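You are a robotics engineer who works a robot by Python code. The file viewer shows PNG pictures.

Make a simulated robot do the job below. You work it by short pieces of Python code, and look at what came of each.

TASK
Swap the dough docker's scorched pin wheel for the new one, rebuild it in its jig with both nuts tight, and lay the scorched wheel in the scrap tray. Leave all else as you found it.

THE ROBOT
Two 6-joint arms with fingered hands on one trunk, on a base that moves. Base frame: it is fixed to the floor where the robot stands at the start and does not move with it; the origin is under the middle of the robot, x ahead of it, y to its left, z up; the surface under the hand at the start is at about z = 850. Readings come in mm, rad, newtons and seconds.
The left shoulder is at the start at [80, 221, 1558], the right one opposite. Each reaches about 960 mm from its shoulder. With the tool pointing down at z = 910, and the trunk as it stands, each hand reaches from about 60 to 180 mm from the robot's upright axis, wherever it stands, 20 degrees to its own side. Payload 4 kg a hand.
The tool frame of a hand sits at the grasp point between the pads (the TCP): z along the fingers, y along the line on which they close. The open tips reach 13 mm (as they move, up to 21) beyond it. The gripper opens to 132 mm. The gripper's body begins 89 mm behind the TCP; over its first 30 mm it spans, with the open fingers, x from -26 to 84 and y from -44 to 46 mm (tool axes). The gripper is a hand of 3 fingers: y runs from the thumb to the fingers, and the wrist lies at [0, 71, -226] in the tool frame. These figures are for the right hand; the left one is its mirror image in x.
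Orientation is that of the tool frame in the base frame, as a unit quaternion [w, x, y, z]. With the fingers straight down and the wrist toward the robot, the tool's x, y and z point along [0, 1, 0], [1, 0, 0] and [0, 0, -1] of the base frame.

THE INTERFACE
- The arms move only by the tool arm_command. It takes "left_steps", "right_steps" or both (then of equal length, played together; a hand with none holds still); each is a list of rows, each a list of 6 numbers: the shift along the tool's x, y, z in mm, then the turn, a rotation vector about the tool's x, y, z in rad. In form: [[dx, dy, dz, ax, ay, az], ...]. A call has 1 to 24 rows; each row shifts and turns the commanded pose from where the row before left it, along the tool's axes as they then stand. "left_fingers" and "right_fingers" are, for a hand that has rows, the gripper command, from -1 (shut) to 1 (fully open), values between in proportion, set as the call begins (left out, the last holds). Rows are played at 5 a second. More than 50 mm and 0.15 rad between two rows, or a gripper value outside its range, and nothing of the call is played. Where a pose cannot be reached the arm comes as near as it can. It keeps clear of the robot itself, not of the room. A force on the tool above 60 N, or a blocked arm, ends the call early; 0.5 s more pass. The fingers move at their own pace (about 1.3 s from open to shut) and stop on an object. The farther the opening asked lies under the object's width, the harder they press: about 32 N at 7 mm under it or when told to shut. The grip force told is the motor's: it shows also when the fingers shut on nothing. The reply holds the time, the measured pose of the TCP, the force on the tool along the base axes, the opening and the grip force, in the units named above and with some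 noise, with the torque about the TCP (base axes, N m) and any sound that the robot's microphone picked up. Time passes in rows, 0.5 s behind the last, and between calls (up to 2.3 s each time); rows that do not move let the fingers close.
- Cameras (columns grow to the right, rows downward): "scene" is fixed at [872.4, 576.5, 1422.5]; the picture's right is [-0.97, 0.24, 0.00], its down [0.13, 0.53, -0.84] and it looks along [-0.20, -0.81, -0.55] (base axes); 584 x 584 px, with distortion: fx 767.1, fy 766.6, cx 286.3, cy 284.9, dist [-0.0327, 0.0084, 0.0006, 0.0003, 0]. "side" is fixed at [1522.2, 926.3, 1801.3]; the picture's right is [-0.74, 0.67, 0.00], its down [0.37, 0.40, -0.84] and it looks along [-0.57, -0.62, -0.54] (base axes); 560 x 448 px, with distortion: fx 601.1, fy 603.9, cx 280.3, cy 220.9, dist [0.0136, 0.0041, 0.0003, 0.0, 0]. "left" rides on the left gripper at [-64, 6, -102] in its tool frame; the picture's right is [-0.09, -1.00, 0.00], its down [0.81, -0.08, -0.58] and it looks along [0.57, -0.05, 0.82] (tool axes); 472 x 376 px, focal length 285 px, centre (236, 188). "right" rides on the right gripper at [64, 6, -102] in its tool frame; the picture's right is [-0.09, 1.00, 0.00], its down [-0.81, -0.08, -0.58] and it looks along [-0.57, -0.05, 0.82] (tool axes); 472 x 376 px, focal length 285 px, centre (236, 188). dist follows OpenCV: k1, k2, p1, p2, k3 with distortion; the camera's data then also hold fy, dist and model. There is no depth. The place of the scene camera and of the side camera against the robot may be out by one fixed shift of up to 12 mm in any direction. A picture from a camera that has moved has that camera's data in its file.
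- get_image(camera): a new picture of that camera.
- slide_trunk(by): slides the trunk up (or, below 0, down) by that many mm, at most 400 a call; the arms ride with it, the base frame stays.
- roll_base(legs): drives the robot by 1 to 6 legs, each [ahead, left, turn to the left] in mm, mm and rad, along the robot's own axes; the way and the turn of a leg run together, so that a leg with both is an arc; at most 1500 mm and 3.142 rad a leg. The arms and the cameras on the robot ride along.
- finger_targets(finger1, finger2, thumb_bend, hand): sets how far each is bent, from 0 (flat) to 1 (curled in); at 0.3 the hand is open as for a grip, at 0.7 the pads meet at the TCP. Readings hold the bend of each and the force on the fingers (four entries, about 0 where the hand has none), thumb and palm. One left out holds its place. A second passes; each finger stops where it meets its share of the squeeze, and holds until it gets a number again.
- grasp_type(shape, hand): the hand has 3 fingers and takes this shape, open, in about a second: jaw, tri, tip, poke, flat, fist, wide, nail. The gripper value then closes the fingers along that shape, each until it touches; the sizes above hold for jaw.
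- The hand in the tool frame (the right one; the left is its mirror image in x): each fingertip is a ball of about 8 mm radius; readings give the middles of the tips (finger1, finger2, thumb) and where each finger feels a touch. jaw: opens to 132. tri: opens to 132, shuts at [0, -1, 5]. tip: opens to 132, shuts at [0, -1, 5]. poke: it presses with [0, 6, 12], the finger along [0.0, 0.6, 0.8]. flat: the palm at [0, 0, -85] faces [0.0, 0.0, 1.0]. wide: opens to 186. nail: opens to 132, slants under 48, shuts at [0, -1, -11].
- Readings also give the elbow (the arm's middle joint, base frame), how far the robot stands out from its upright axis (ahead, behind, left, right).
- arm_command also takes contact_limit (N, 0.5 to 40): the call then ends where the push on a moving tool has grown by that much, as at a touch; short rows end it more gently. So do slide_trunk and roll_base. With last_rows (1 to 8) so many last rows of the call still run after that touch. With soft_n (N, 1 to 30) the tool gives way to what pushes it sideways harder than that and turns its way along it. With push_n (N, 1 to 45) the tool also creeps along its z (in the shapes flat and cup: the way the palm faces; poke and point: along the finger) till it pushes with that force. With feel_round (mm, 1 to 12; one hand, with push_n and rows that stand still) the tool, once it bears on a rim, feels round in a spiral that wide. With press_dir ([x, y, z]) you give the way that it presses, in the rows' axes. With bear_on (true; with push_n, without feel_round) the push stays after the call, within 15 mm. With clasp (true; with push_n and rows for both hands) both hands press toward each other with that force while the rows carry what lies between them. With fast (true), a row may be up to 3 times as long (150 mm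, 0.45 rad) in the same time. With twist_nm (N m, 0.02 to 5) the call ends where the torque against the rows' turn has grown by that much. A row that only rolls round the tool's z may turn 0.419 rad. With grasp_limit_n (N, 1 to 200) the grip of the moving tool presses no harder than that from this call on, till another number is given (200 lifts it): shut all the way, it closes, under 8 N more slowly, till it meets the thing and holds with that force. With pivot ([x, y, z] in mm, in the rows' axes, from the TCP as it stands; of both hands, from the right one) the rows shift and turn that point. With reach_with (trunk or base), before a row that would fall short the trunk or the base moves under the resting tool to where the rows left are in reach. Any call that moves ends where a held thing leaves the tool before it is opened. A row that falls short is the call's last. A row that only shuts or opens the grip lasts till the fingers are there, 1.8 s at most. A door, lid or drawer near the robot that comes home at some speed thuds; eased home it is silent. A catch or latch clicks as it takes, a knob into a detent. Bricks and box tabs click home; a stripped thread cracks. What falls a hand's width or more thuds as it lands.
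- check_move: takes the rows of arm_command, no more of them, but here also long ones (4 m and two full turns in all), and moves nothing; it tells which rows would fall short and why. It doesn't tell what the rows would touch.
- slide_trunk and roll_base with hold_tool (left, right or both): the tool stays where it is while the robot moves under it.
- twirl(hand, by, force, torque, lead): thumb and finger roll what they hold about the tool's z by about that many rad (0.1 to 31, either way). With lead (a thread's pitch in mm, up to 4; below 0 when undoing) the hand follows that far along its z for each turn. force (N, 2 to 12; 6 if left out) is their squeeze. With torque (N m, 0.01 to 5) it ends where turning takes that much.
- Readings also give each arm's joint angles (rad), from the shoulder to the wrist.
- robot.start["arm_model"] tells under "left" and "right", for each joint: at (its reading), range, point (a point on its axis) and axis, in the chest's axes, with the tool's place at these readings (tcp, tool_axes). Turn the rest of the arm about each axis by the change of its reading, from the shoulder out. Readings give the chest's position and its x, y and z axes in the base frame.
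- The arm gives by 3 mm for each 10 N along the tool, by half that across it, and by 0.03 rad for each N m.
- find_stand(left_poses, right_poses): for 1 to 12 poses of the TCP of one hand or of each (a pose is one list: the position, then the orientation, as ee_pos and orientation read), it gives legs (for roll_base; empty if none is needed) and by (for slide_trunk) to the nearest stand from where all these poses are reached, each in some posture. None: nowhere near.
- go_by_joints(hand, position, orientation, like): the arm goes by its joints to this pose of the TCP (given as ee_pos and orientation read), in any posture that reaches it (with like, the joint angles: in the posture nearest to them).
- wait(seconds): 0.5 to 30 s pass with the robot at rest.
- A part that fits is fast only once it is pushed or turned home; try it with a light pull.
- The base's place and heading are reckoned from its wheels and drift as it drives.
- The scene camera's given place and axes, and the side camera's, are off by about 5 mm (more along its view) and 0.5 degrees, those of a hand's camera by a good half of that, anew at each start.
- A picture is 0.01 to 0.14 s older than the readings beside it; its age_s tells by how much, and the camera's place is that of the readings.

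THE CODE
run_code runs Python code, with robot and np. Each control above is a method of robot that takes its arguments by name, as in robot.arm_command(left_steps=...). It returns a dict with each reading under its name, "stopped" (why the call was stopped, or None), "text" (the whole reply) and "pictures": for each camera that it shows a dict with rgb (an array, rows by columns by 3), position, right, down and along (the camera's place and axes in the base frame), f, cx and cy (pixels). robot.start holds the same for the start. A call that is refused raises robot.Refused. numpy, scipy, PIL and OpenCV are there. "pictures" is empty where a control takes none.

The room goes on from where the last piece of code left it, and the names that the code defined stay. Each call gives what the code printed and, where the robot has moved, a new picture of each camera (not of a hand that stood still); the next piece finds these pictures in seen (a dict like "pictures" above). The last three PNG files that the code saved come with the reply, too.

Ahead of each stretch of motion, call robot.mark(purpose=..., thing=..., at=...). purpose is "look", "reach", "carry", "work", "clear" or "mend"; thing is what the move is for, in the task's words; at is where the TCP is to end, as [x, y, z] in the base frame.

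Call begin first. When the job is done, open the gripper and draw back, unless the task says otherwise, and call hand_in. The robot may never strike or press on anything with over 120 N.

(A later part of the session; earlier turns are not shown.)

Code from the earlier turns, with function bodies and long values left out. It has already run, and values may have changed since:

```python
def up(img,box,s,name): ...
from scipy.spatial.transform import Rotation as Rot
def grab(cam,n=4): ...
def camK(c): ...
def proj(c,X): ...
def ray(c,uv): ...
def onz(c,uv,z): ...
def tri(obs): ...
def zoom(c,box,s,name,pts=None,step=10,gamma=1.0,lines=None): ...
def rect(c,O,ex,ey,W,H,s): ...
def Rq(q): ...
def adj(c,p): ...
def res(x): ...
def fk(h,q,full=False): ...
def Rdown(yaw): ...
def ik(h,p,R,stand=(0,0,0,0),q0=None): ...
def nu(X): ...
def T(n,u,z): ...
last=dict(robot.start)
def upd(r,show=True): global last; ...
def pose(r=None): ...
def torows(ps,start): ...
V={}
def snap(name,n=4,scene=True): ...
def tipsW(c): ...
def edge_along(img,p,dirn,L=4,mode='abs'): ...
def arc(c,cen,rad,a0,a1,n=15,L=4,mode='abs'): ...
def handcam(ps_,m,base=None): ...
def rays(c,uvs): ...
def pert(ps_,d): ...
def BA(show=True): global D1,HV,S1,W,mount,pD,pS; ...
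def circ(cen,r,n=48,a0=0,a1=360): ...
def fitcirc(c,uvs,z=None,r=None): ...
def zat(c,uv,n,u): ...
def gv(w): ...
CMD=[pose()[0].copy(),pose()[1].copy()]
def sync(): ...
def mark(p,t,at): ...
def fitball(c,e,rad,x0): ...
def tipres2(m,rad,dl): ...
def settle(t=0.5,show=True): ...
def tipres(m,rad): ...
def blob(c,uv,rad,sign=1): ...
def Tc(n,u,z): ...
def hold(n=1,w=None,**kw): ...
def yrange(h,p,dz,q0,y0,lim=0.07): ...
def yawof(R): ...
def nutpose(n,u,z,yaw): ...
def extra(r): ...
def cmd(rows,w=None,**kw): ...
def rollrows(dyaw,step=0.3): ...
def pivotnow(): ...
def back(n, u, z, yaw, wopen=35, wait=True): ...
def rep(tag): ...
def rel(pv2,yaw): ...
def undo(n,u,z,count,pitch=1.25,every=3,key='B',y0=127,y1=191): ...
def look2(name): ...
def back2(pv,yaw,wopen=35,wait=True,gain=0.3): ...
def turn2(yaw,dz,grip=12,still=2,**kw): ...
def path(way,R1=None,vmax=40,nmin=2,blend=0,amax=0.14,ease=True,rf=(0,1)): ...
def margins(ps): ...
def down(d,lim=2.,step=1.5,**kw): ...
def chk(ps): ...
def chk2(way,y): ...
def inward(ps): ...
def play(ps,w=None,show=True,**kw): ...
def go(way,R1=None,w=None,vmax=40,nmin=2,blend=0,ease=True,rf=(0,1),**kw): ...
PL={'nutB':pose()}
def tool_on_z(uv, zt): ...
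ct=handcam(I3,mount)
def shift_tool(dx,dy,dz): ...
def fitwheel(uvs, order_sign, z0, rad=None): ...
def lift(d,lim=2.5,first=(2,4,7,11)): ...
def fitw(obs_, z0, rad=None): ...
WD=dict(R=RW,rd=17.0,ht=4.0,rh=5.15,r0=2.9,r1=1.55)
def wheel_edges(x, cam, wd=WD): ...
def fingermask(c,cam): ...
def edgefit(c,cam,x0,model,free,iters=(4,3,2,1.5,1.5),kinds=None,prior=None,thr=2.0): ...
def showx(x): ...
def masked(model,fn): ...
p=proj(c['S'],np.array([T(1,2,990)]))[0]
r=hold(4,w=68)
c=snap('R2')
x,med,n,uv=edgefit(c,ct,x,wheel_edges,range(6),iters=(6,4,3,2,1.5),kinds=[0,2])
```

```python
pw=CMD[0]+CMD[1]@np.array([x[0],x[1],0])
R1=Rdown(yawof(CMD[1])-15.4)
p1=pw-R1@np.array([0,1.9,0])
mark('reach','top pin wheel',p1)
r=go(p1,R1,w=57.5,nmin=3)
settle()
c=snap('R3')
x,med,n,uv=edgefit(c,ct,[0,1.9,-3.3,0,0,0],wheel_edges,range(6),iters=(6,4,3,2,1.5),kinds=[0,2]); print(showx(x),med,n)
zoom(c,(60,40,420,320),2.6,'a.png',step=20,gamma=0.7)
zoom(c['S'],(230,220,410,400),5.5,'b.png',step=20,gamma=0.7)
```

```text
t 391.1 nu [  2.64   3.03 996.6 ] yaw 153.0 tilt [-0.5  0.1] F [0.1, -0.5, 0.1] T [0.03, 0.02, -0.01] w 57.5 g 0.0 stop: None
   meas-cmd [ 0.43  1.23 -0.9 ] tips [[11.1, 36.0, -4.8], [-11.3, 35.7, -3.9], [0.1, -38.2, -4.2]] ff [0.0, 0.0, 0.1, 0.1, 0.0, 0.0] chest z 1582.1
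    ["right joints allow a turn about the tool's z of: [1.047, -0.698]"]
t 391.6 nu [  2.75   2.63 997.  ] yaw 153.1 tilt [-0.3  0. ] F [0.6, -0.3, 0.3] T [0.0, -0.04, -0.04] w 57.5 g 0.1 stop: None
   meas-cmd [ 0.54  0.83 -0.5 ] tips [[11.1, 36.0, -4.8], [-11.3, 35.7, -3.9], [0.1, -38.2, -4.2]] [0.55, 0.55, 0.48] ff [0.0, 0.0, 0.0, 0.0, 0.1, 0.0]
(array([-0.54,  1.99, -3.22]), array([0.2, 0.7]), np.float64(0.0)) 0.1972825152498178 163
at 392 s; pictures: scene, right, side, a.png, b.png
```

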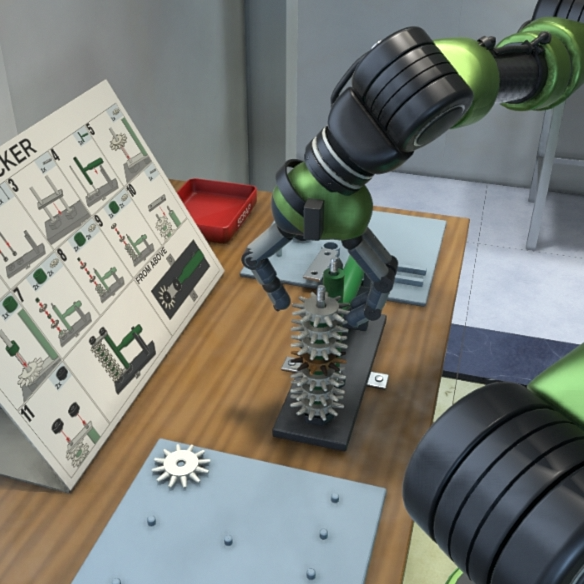

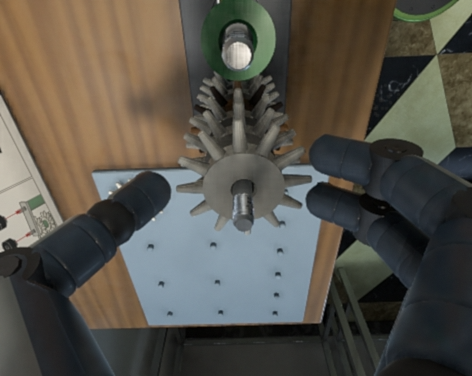

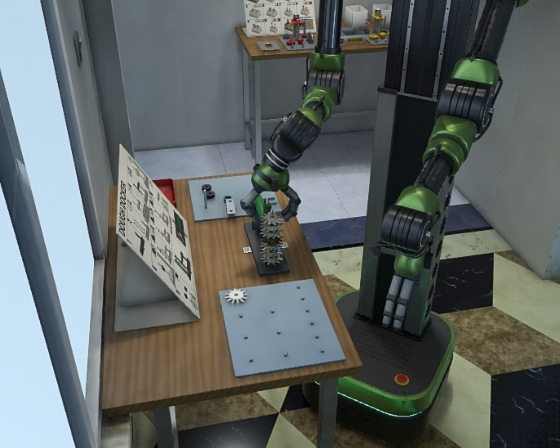

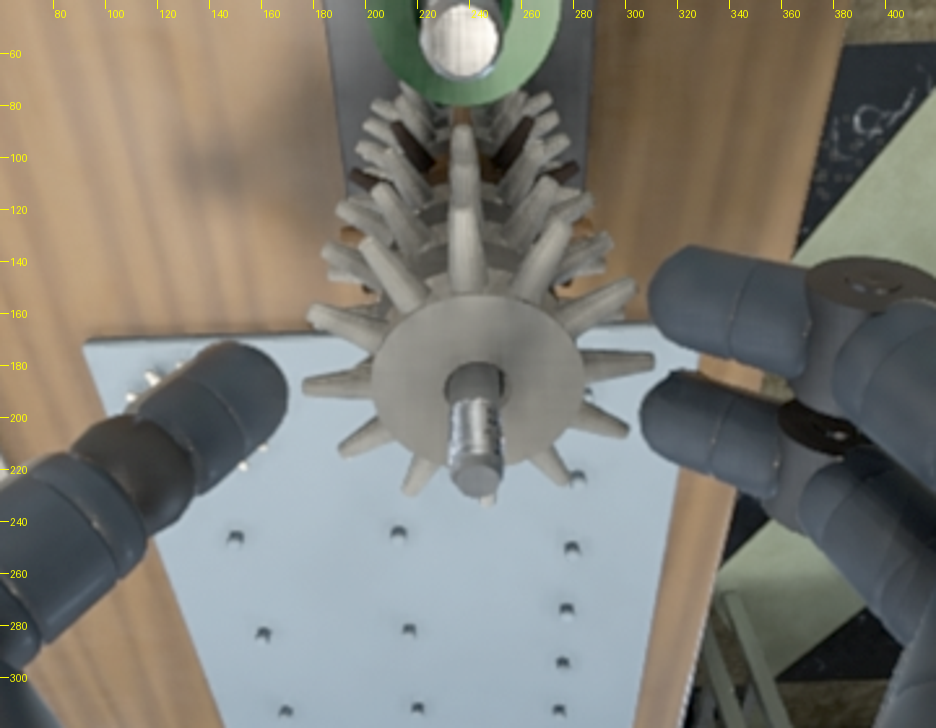

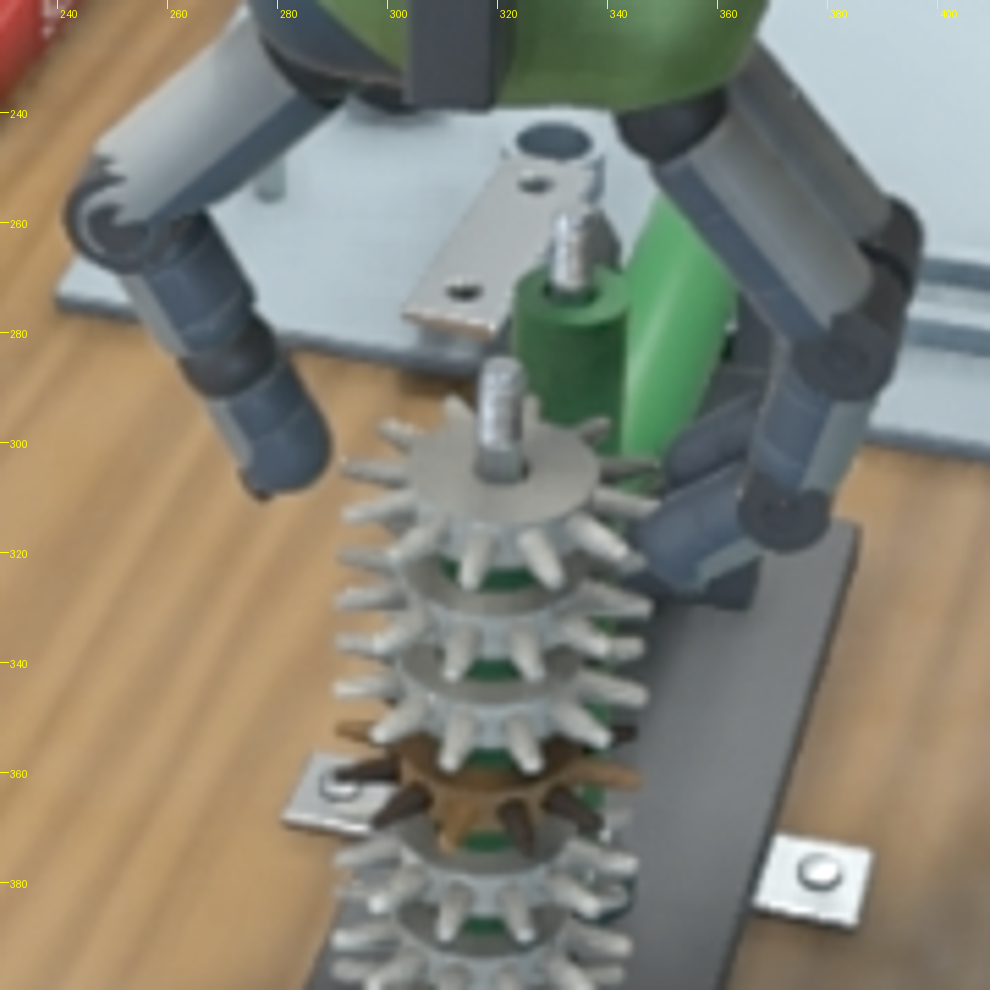

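```python
p1=shift_tool(-0.4,0,4.6)
mark('reach','top pin wheel',p1)
r=go(p1,nmin=2)
r=hold(3,w=44,grasp_limit_n=7)
settle(); print(last['right_touch'])
c=snap('R4')
x,med,n,uv=edgefit(c,ct,[0,1.9,-8,0,0,0],wheel_edges,range(6),iters=(6,4,3,2,1.5),kinds=[0,2]); print(showx(x),med,n)
zoom(c,(120,80,380,280),3.6,'a.png',step=20,gamma=0.7)
zoom(c['S'],(230,220,410,400),5.5,'b.png',step=20,gamma=0.7)
```

```text
t 392.5 nu [  2.08   2.59 992.9 ] yaw 153.1 tilt [-0.3  0. ] F [-0.3, 0.1, 0.0] T [-0.02, 0.01, -0.01] w 57.5 g 0.1 stop: None
   meas-cmd [-0.11  0.39  0.  ] tips [[11.1, 36.0, -4.8], [-11.3, 35.7, -3.9], [0.1, -38.2, -4.2]] ff [0.0, 0.0, 0.1, 0.1, 0.1, 0.1] chest z 1582.1
    ["right joints allow a turn about the tool's z of: [1.047, -0.698]"]
t 393.7 nu [  2.18   2.42 992.7 ] yaw 153.1 tilt [-0.3  0. ] F [-0.3, 0.0, 0.6] T [-0.01, -0.01, -0.01] w 52.4 g 7.2 stop: None
   meas-cmd [-0.01  0.22 -0.2 ] tips [[12.0, 33.9, -8.0], [-12.4, 32.8, -8.4], [-0.3, -33.5, -8.2]] ff [2.9, 2.7, 0.0, 0.1, 5.7, 0.0] chest z 1582.1
    ["right joints allow a turn about the tool's z of: [1.047, -0.698]"]
t 394.2 nu [  1.93   2.85 992.9 ] yaw 153.1 tilt [-0.3  0. ] F [-0.6, -0.3, 0.0] T [0.0, 0.01, 0.01] w 52.4 g 6.5 stop: None
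   meas-cmd [-0.26  0.65  0.  ] tips [[12.0, 33.9, -8.0], [-12.4, 32.8, -8.4], [-0.3, -33.5, -8.2]] [0.57, 0.57, 0.48] ff [2.8, 2.7, 0.0, 0.0, 5.6, 0.1]
[[13.5, 27.0, -8.0], [-14.2, 27.8, -8.7], [0.1, -27.2, -8.6]]
(array([ -0.12,   1.74, -10.4 ]), array([0.8, 0.1]), np.float64(29.9)) 0.2320885998112423 162
at 394 s; pictures: scene, right, side, a.png, b.png
```

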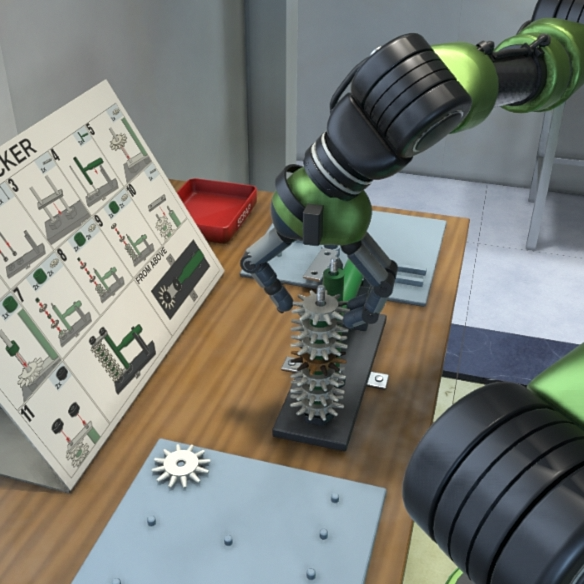

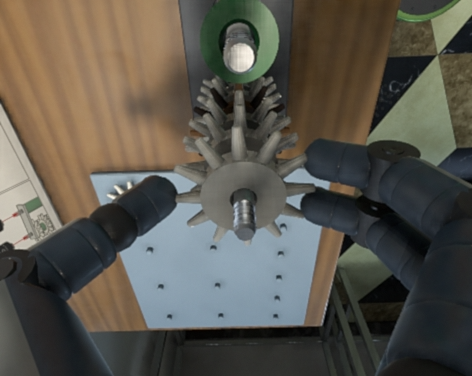

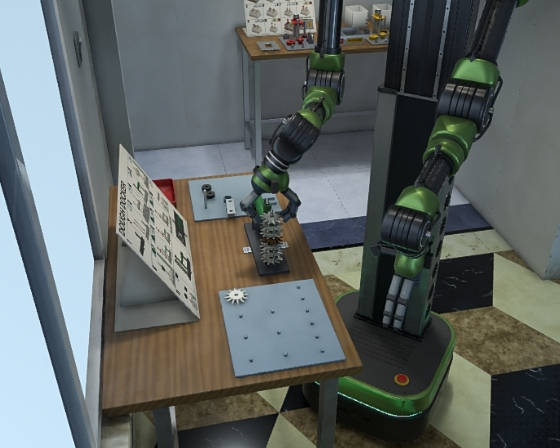

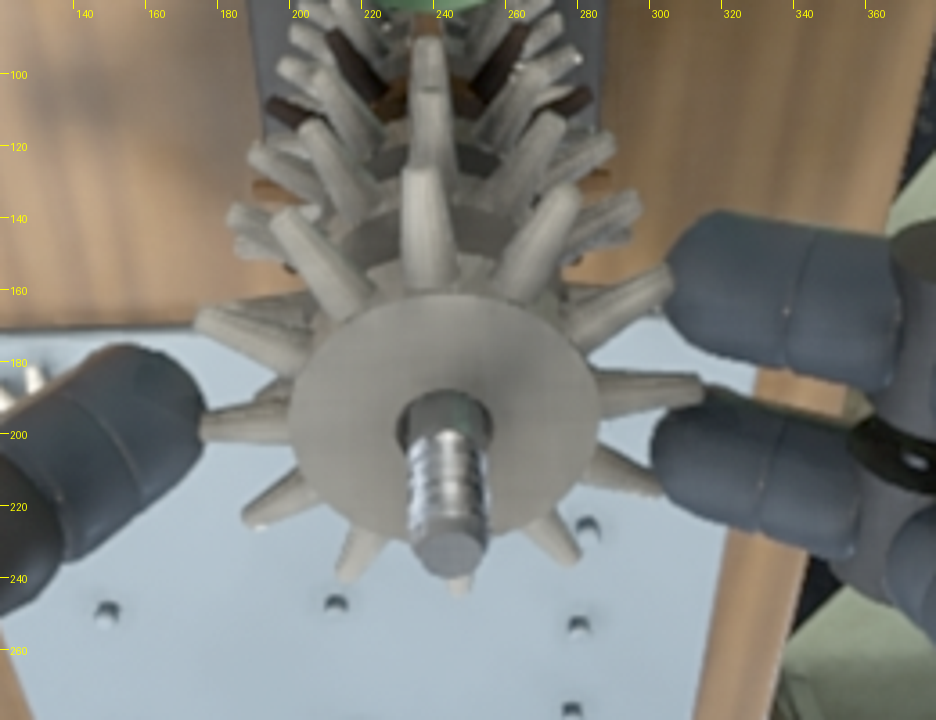

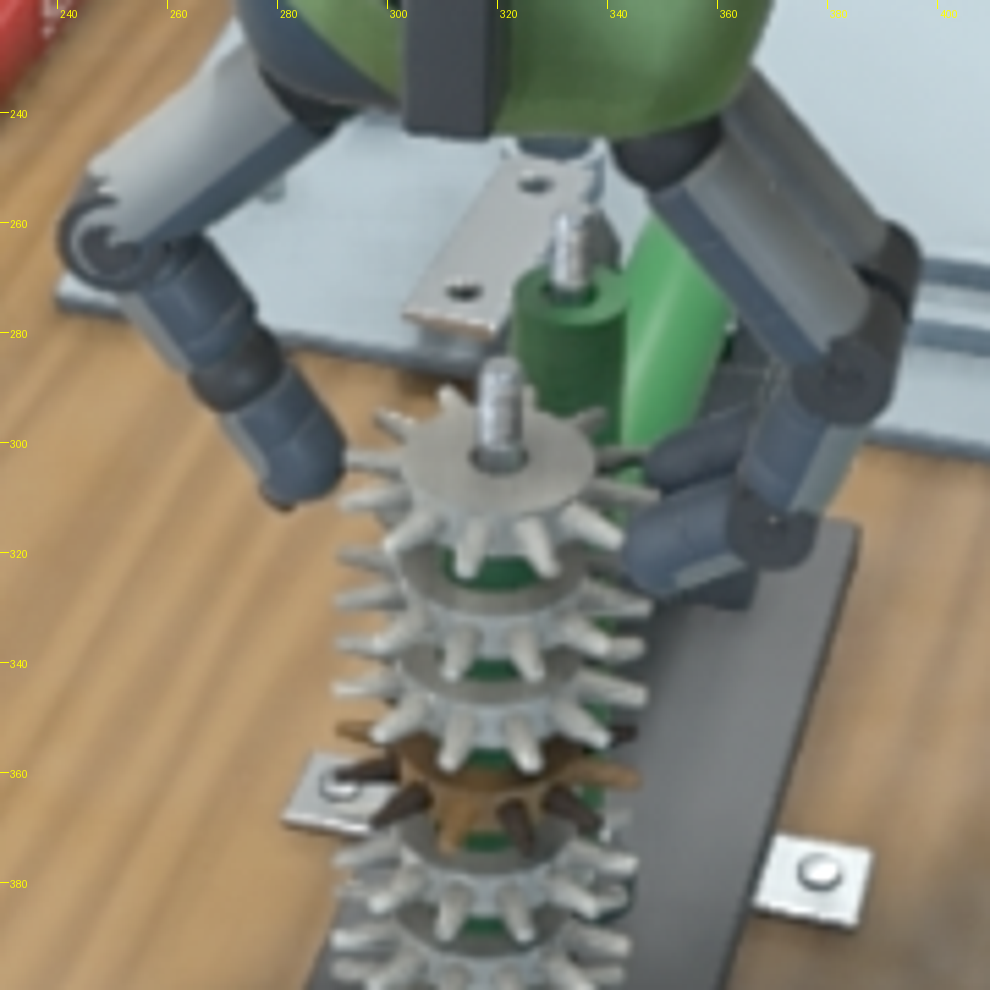

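```python
PL['W1_on']=(CMD[0].copy(),CMD[1].copy())
mark('carry','top pin wheel',CMD[0]+[0,0,34])
r=lift(34,lim=2.5)
print(r['right_touch'])
c=snap('R5')
x,med,n,uv=edgefit(c,ct,x,wheel_edges,range(6),iters=(6,4,3,2,1.5),kinds=[0,2]); print(showx(x),med,n)
zoom(c,(120,80,380,280),3.6,'a.png',step=20,gamma=0.7)
zoom(c['S'],(230,180,410,400),4.5,'b.png',step=20,gamma=0.7)
for k in('nutA','nutB'): print(k,nu(PL[k][0]),yawof(PL[k][1]))
zoom(V['K8'],(150,60,330,240),5,'c.png',step=20,gamma=0.6)
```

```text
t 396.5 nu [   2.77    2.41 1026.  ] yaw 153.1 tilt [-0.3  0. ] F [-0.4, 0.8, -0.1] T [-0.01, 0.0, -0.01] w 52.4 g 6.8 stop: None
   meas-cmd [ 0.58  0.21 -0.9 ] tips [[12.0, 33.9, -8.0], [-12.4, 32.8, -8.4], [-0.3, -33.5, -8.2]] ff [2.9, 2.7, 0.1, 0.0, 5.5, 0.0] chest z 1582.1
    ["right joints allow a turn about the tool's z of: [0.873, -0.698]"]
[[12.5, 27.0, -7.7], [-13.5, 27.6, -8.3], [0.2, -27.2, -9.1]]
(array([ -0.2 ,   1.77, -10.31]), array([ 0.7, -0.2]), np.float64(29.9)) 0.2505026379163428 166
nutA [ 124.9  -413.33  874.2 ] 130.23942656101764
nutB [ 120.99 -366.97  873.6 ] 130.13241305801506
at 396 s; pictures: scene, right, side, a.png, b.png, c.png
```

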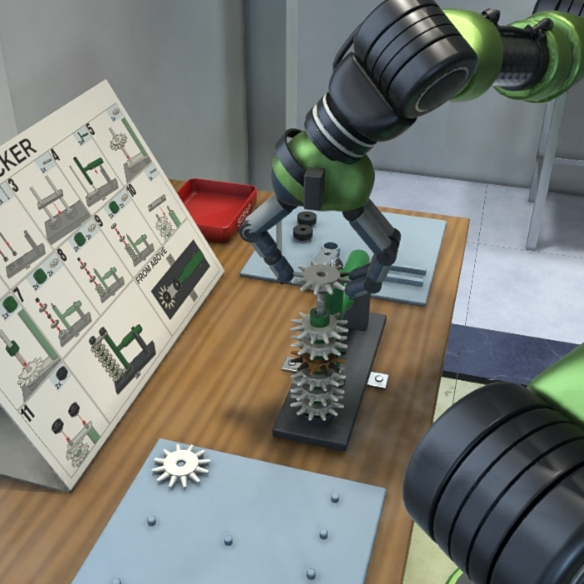

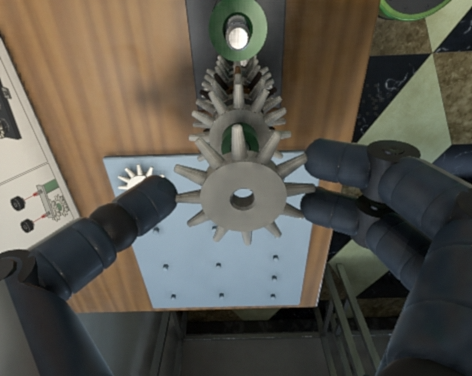

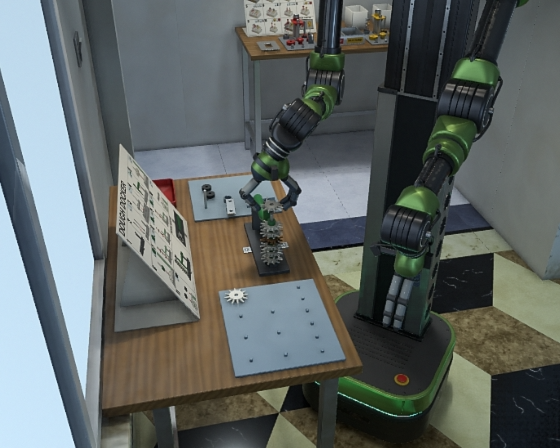

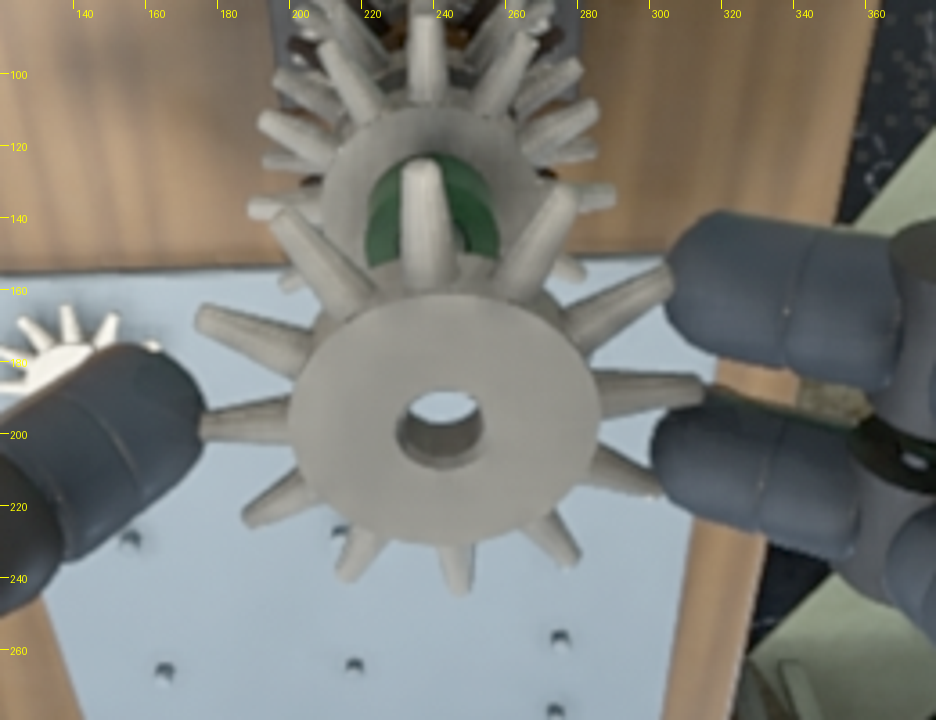

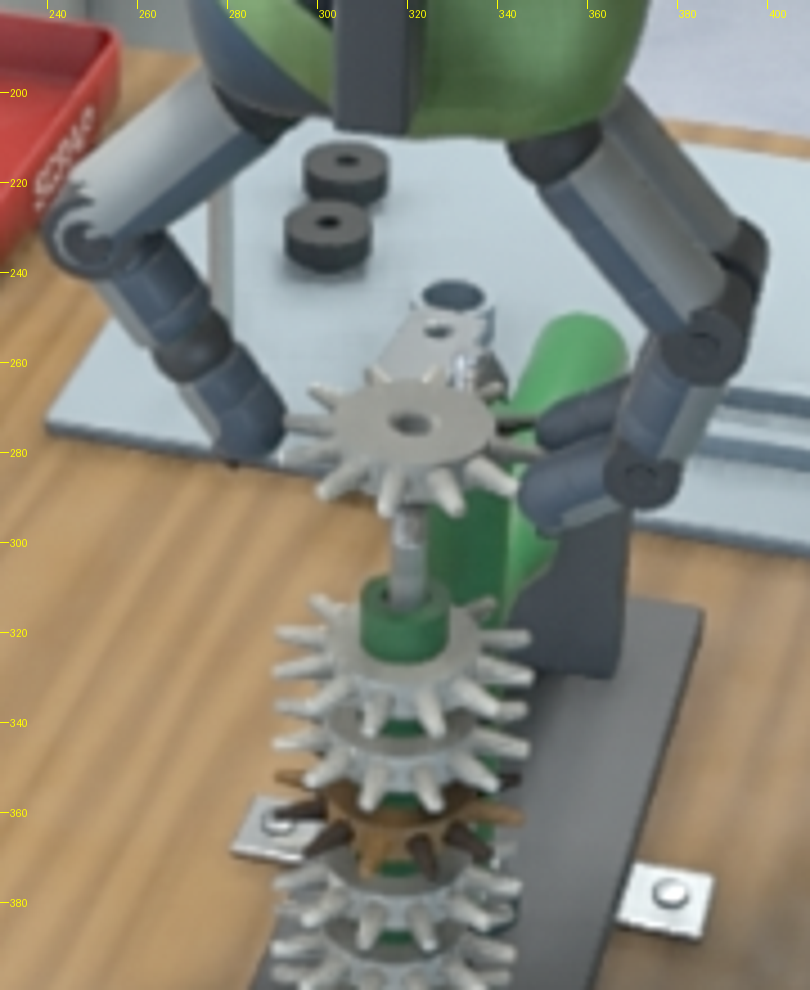

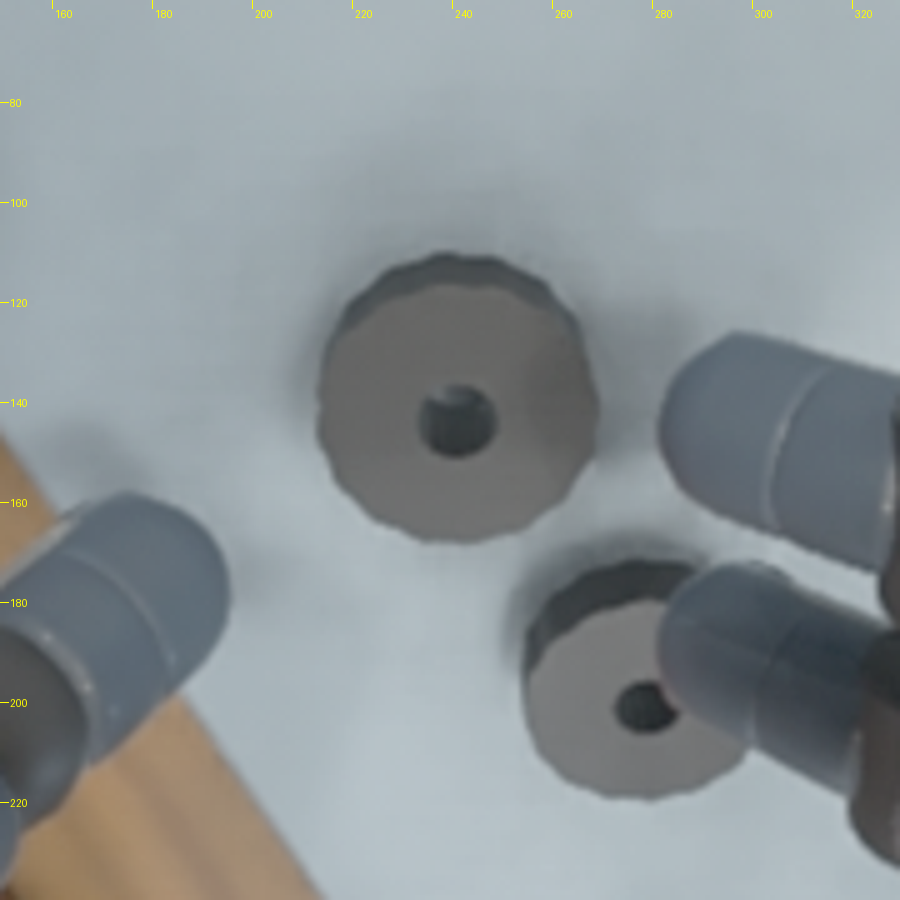

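```python
def circ_model(r,zoff=0):
    def m(x,cam):
        a=np.radians(np.arange(0,360,6)); Rw=Rot.from_rotvec([x[3],x[4],0]).as_matrix()
        return x[:3]+np.c_[r*np.cos(a),r*np.sin(a),0*a+zoff]@Rw.T,np.c_[-np.sin(a),np.cos(a),0*a]@Rw.T,np.zeros(len(a),int)
    return m
def multi(*ms):
    def m(x,cam):
        o=[k(x,cam) for k in ms]; return tuple(np.concatenate([a[i] for a in o]) for i in range(3))
    return m
k8=V['K8']; p8,R8=k8['pose']; print(nu(p8))
z0=p8[2]-872.5; P0=tool_on_z((241,143.5),z0); print(P0)
xn,med,n,uv=edgefit(k8,ct,[*P0,0,0,0],multi(circ_model(14.8),circ_model(4.1)),[0,1,2]); print(xn[:3],med,n)
NA=p8+R8@xn[:3]; print(nu(NA), nu(p8+R8@P0))
R1=Rdown(130); tgt=T(*nu(p8+R8@P0)[:2],893)-R1@np.array([-0.2,1.77,0])
ps=path([T(10,-5,1045),T(70,-110,1052),T(135,-290,985),tgt+[0,0,25],tgt],R1,vmax=34,blend=25,rf=(0,.6)); print(len(ps),chk(ps))
print(chk(ps[:-1]+[(tgt-[0,0,28],R1)]))
```

```text
[ 126.05 -412.32  907.5 ]
[-0.42  1.74 35.  ]
[ 1.14  1.83 31.28] 0.12187801598679575 116
[ 123.78 -412.96  876.23] [ 124.37 -411.55  872.5 ]
20 every row is in reach
every row is in reach
at 396 s; pictures: scene, side
```

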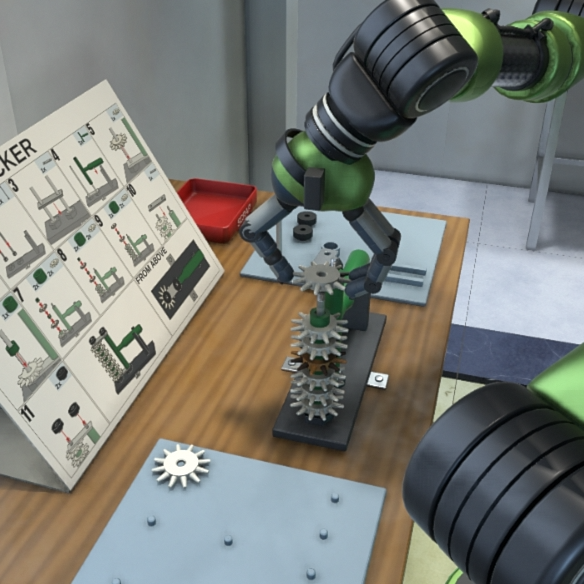

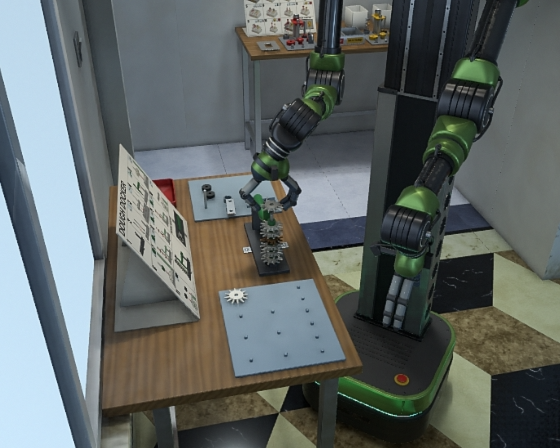

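```python
mark('carry','top pin wheel',tgt)
r=play(ps)
c=snap('R6')
xw,med,n,uv=edgefit(c,ct,x,wheel_edges,range(6),iters=(4,3,2,1.5),kinds=[0,2]); print(showx(xw),med,n)
p,R=c['pose']; Pn=R.T@(NA-p); print(Pn)
zoom(c,(140,80,360,280),4.4,'a.png',step=20,gamma=0.7,pts=proj(ct,circ_model(14.8)(np.r_[Pn,0,0,0],ct)[0]))
q=proj(c['S'],np.array([NA]))[0]
zoom(c['S'],(int(q[0])-60,int(q[1])-70,int(q[0])+60,int(q[1])+40),7,'b.png',step=20,gamma=0.7)
```

```text
t 401.0 nu [ 126.76 -411.56  891.6 ] yaw 130.3 tilt [-0.3 -0. ] F [0.4, 0.7, -1.1] T [0.01, -0.01, -0.01] w 52.8 g 7.3 stop: None
   meas-cmd [ 0.8   0.79 -1.4 ] tips [[12.5, 34.2, -8.7], [-12.4, 32.8, -8.4], [0.4, -34.5, -7.8]] ff [2.5, 2.4, 0.0, 0.0, 4.8, 0.1] chest z 1583.3
    ["right joints allow a turn about the tool's z of: [2.443, 0.0]"]
(array([ -0.36,   1.16, -10.2 ]), array([-1. ,  0.4]), np.float64(29.9)) 0.2407512839550245 168
[ 2.29  2.26 15.38]
at 401 s; pictures: scene, right, side, a.png, b.png
```

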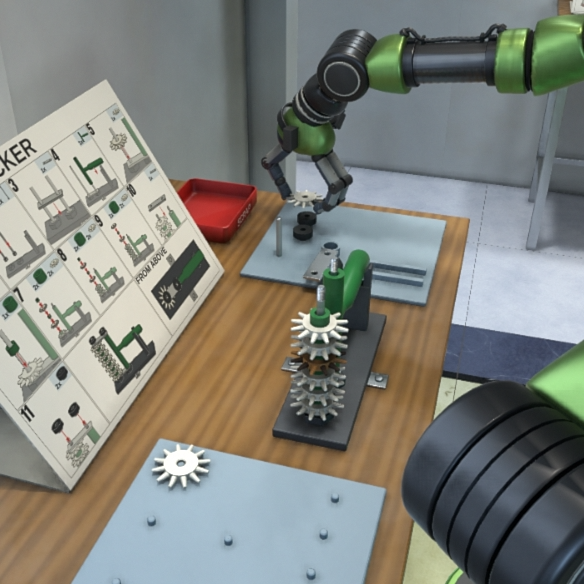

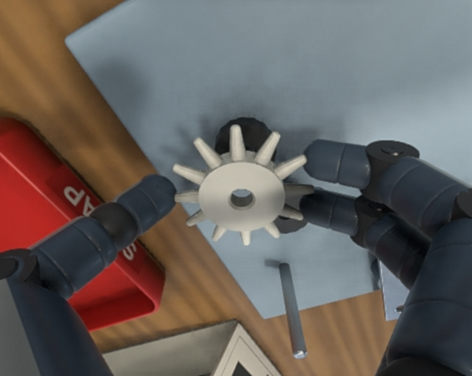

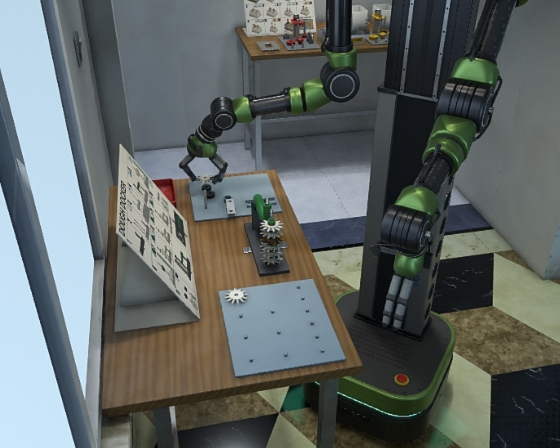

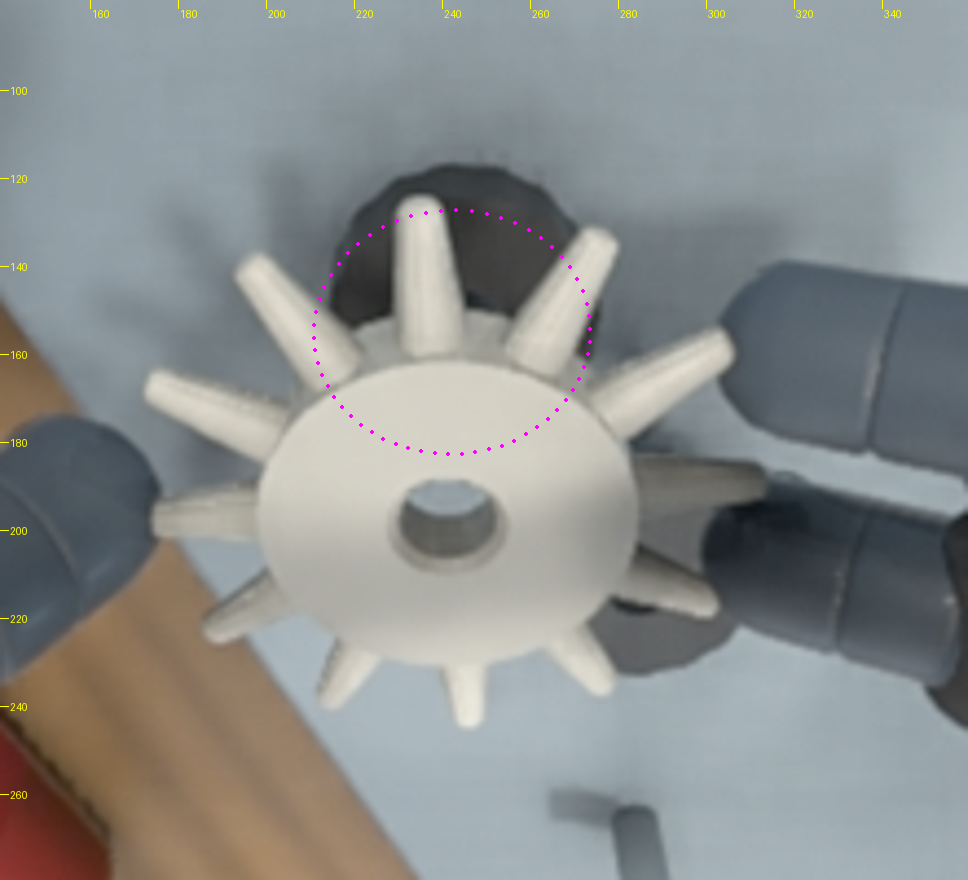

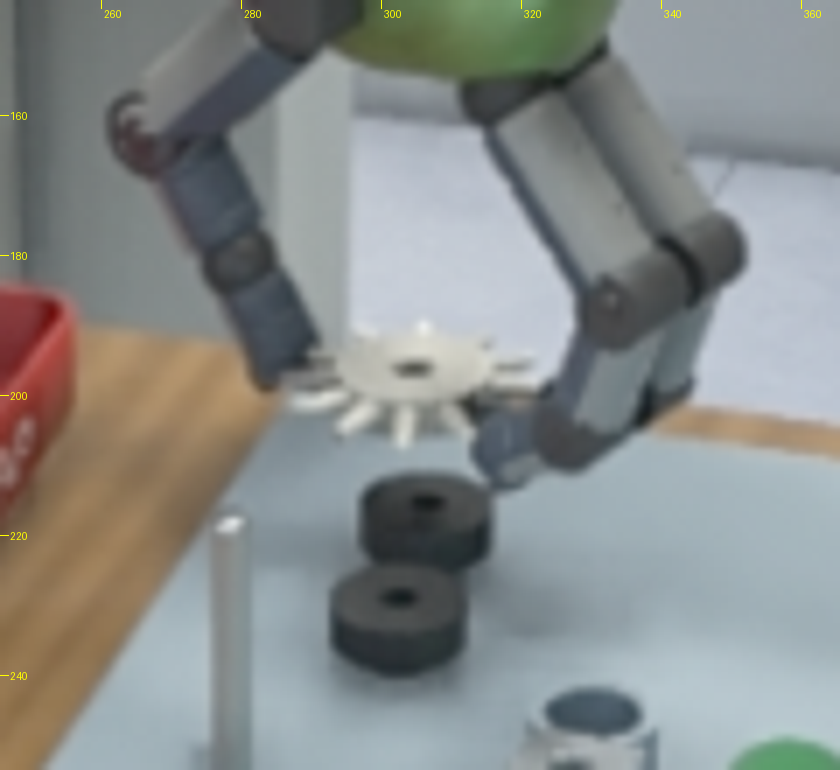

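```python
for zt in (15,17,19): print(tool_on_z((245,150.5),zt))
Pn=tool_on_z((245,150.5),17.5)
d=Pn-xw[:3]
p1=shift_tool(d[0],d[1],17)
mark('carry','top pin wheel',shift_tool(d[0],d[1],23))
r=go(p1,nmin=3)
r=down(9,lim=1.2,step=1.5)
print(r['right_touch'])
c=snap('R7')
xw,med,n,uv=edgefit(c,ct,xw,wheel_edges,range(6),iters=(4,3,2,1.5),kinds=[0,2]); print(showx(xw),med,n)
zoom(c,(140,80,360,280),4.4,'a.png',step=20,gamma=0.7)
zoom(c['S'],(int(q[0])-60,int(q[1])-70,int(q[0])+60,int(q[1])+40),7,'b.png',step=20,gamma=0.7)
```

```text
[ 5.66  3.79 15.  ]
[ 4.61  3.77 17.  ]
[ 3.57  3.75 19.  ]
t 402.1 nu [ 122.71 -414.94  873.7 ] yaw 130.2 tilt [-0.4  0. ] F [0.2, -0.2, -0.1] T [-0.03, 0.01, -0.01] w 52.8 g 7.1 stop: None
   meas-cmd [ 0.8   0.95 -2.3 ] tips [[12.5, 34.2, -8.7], [-12.4, 32.8, -8.4], [0.4, -34.5, -7.8]] ff [2.5, 2.3, 0.0, 0.0, 4.9, 0.0] chest z 1583.3
    ["right joints allow a turn about the tool's z of: [5.934, 0.0]"]
t 404.0 nu [ 124.07 -414.5   867.9 ] yaw 130.2 tilt [-0.4  0. ] F [-0.1, 0.4, 0.8] T [0.02, 0.04, 0.01] w 52.5 g 6.6 stop: stopped in row 6 (right hand): the force on the tool changed by as much as was asked; the commanded pose now lies on the row's line, as far along as the tool got
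   meas-cmd [0. 0. 0.] tips [[12.5, 34.2, -8.7], [-12.4, 32.8, -8.4], [-0.2, -33.7, -8.5]] ff [2.9, 2.8, 0.0, 0.0, 5.8, 0.0] chest z 1583.3
    ["right joints allow a turn about the tool's z of: [5.934, 0.0]", "stopped in row 6 (right hand): the force on the tool changed by as much as was asked; the commanded pose now lies on the row's line, as far along as the tool got"]
[[14.1, 27.6, -8.9], [-13.6, 26.9, -9.6], [0.6, -27.6, -9.2]]
(array([ -0.67,   1.52, -10.51]), array([-0.4, -0.5]), np.float64(29.7)) 0.26380479091015085 168
at 404 s; pictures: scene, right, side, a.png, b.png
```

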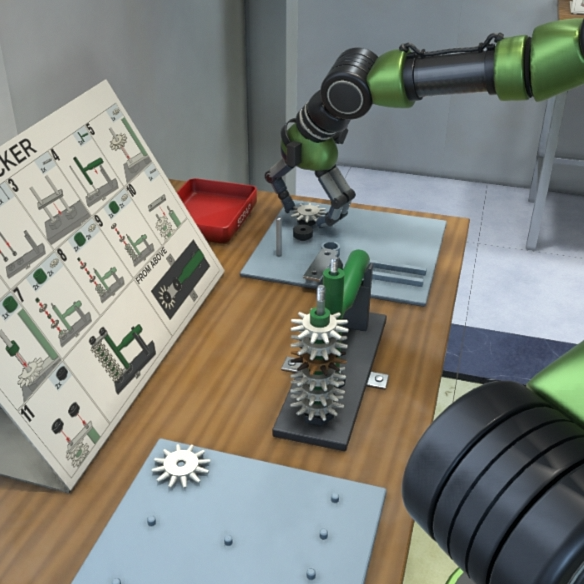

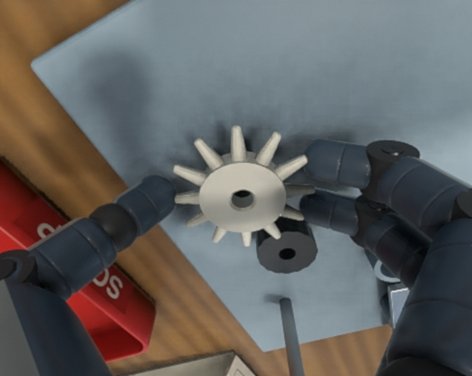

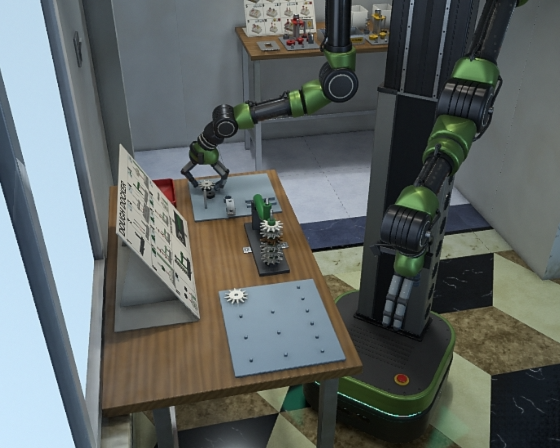

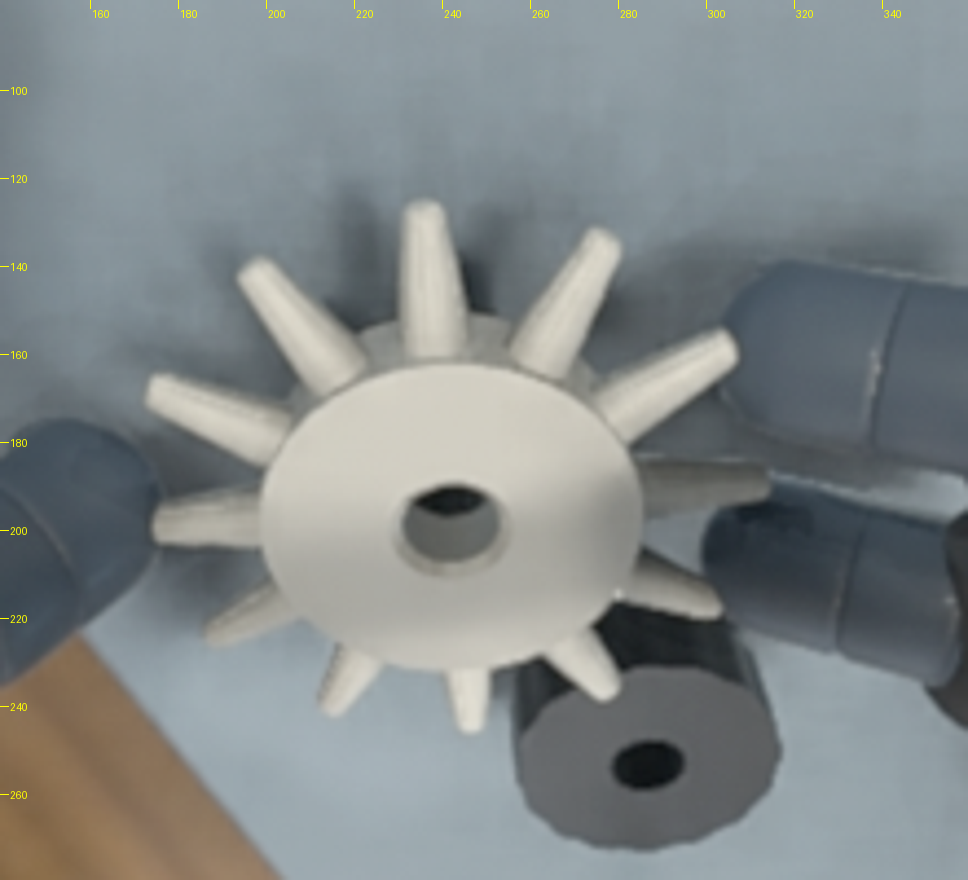

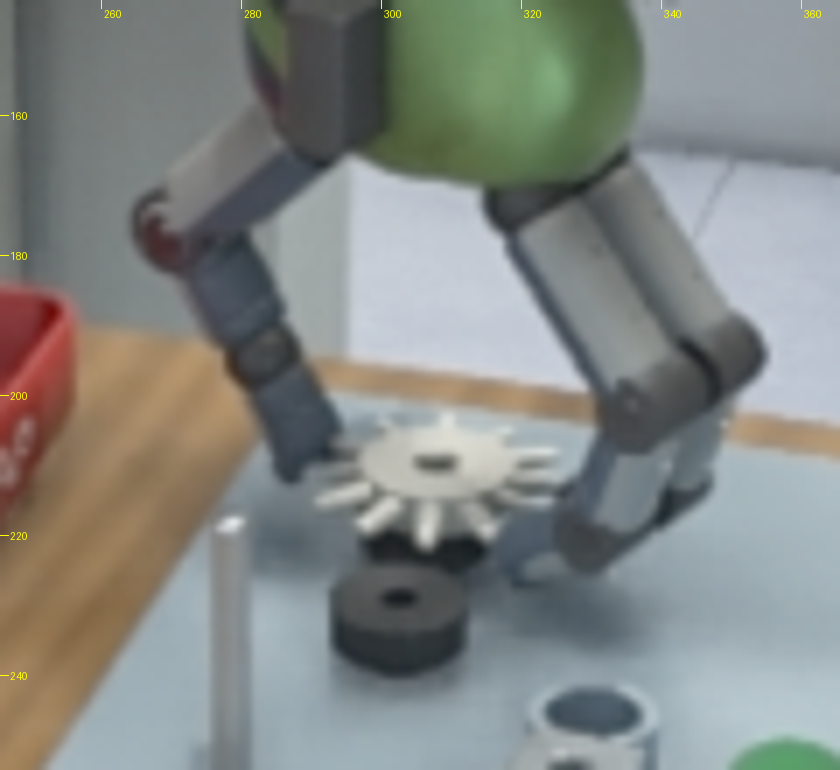

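```python
PL['W1']=(CMD[0].copy(),CMD[1].copy())
mark('clear','top pin wheel',CMD[0]+[0,0,32])
r=play([(CMD[0]+[0,0,z],CMD[1]) for z in (0.5,1.2,2.0)],w=61)
r=go(CMD[0]+[0,0,30],nmin=3)
c=snap('R8')
xw,med,n,uv=edgefit(c,ct,[-0.6,1.5,21.5,0,0,0],wheel_edges,range(6),iters=(6,4,3,2,1.5),kinds=[0,2]); print(showx(xw),med,n)
zoom(c,(140,50,360,250),4.4,'a.png',step=20,gamma=0.7,pts=uv)
zoom(c['S'],(int(q[0])-60,int(q[1])-70,int(q[0])+60,int(q[1])+40),7,'b.png',step=20,gamma=0.7)
```

```text
t 405.5 nu [ 123.67 -414.61  869.3 ] yaw 130.2 tilt [-0.3 -0. ] F [-0.8, 0.6, 0.4] T [0.04, 0.0, 0.0] w 60.4 g 0.0 stop: None
   meas-cmd [-0.4  -0.11 -0.6 ] tips [[11.7, 38.0, -1.6], [-12.2, 38.1, -1.2], [0.3, -39.9, -4.0]] ff [0.1, 0.0, 0.0, 0.0, 0.0, 0.0] chest z 1583.3
    ["right joints allow a turn about the tool's z of: [5.934, 0.0]"]
t 406.6 nu [ 123.49 -415.29  899.1 ] yaw 130.3 tilt [-0.2 -0. ] F [0.3, 0.3, -1.1] T [0.01, 0.03, -0.01] w 60.4 g 0.0 stop: None
   meas-cmd [-0.58 -0.8  -0.8 ] tips [[11.7, 38.0, -1.6], [-12.2, 38.1, -1.2], [0.3, -39.9, -4.0]] ff [0.0, 0.1, 0.0, 0.0, 0.1, 0.1] chest z 1583.3
    ["right joints allow a turn about the tool's z of: [2.269, 0.0]"]
(array([-0.86,  0.76, 21.48]), array([ 0. , -0.8]), np.float64(29.9)) 0.2403725475157555 167
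at 407 s; pictures: scene, right, side, a.png, b.png
```

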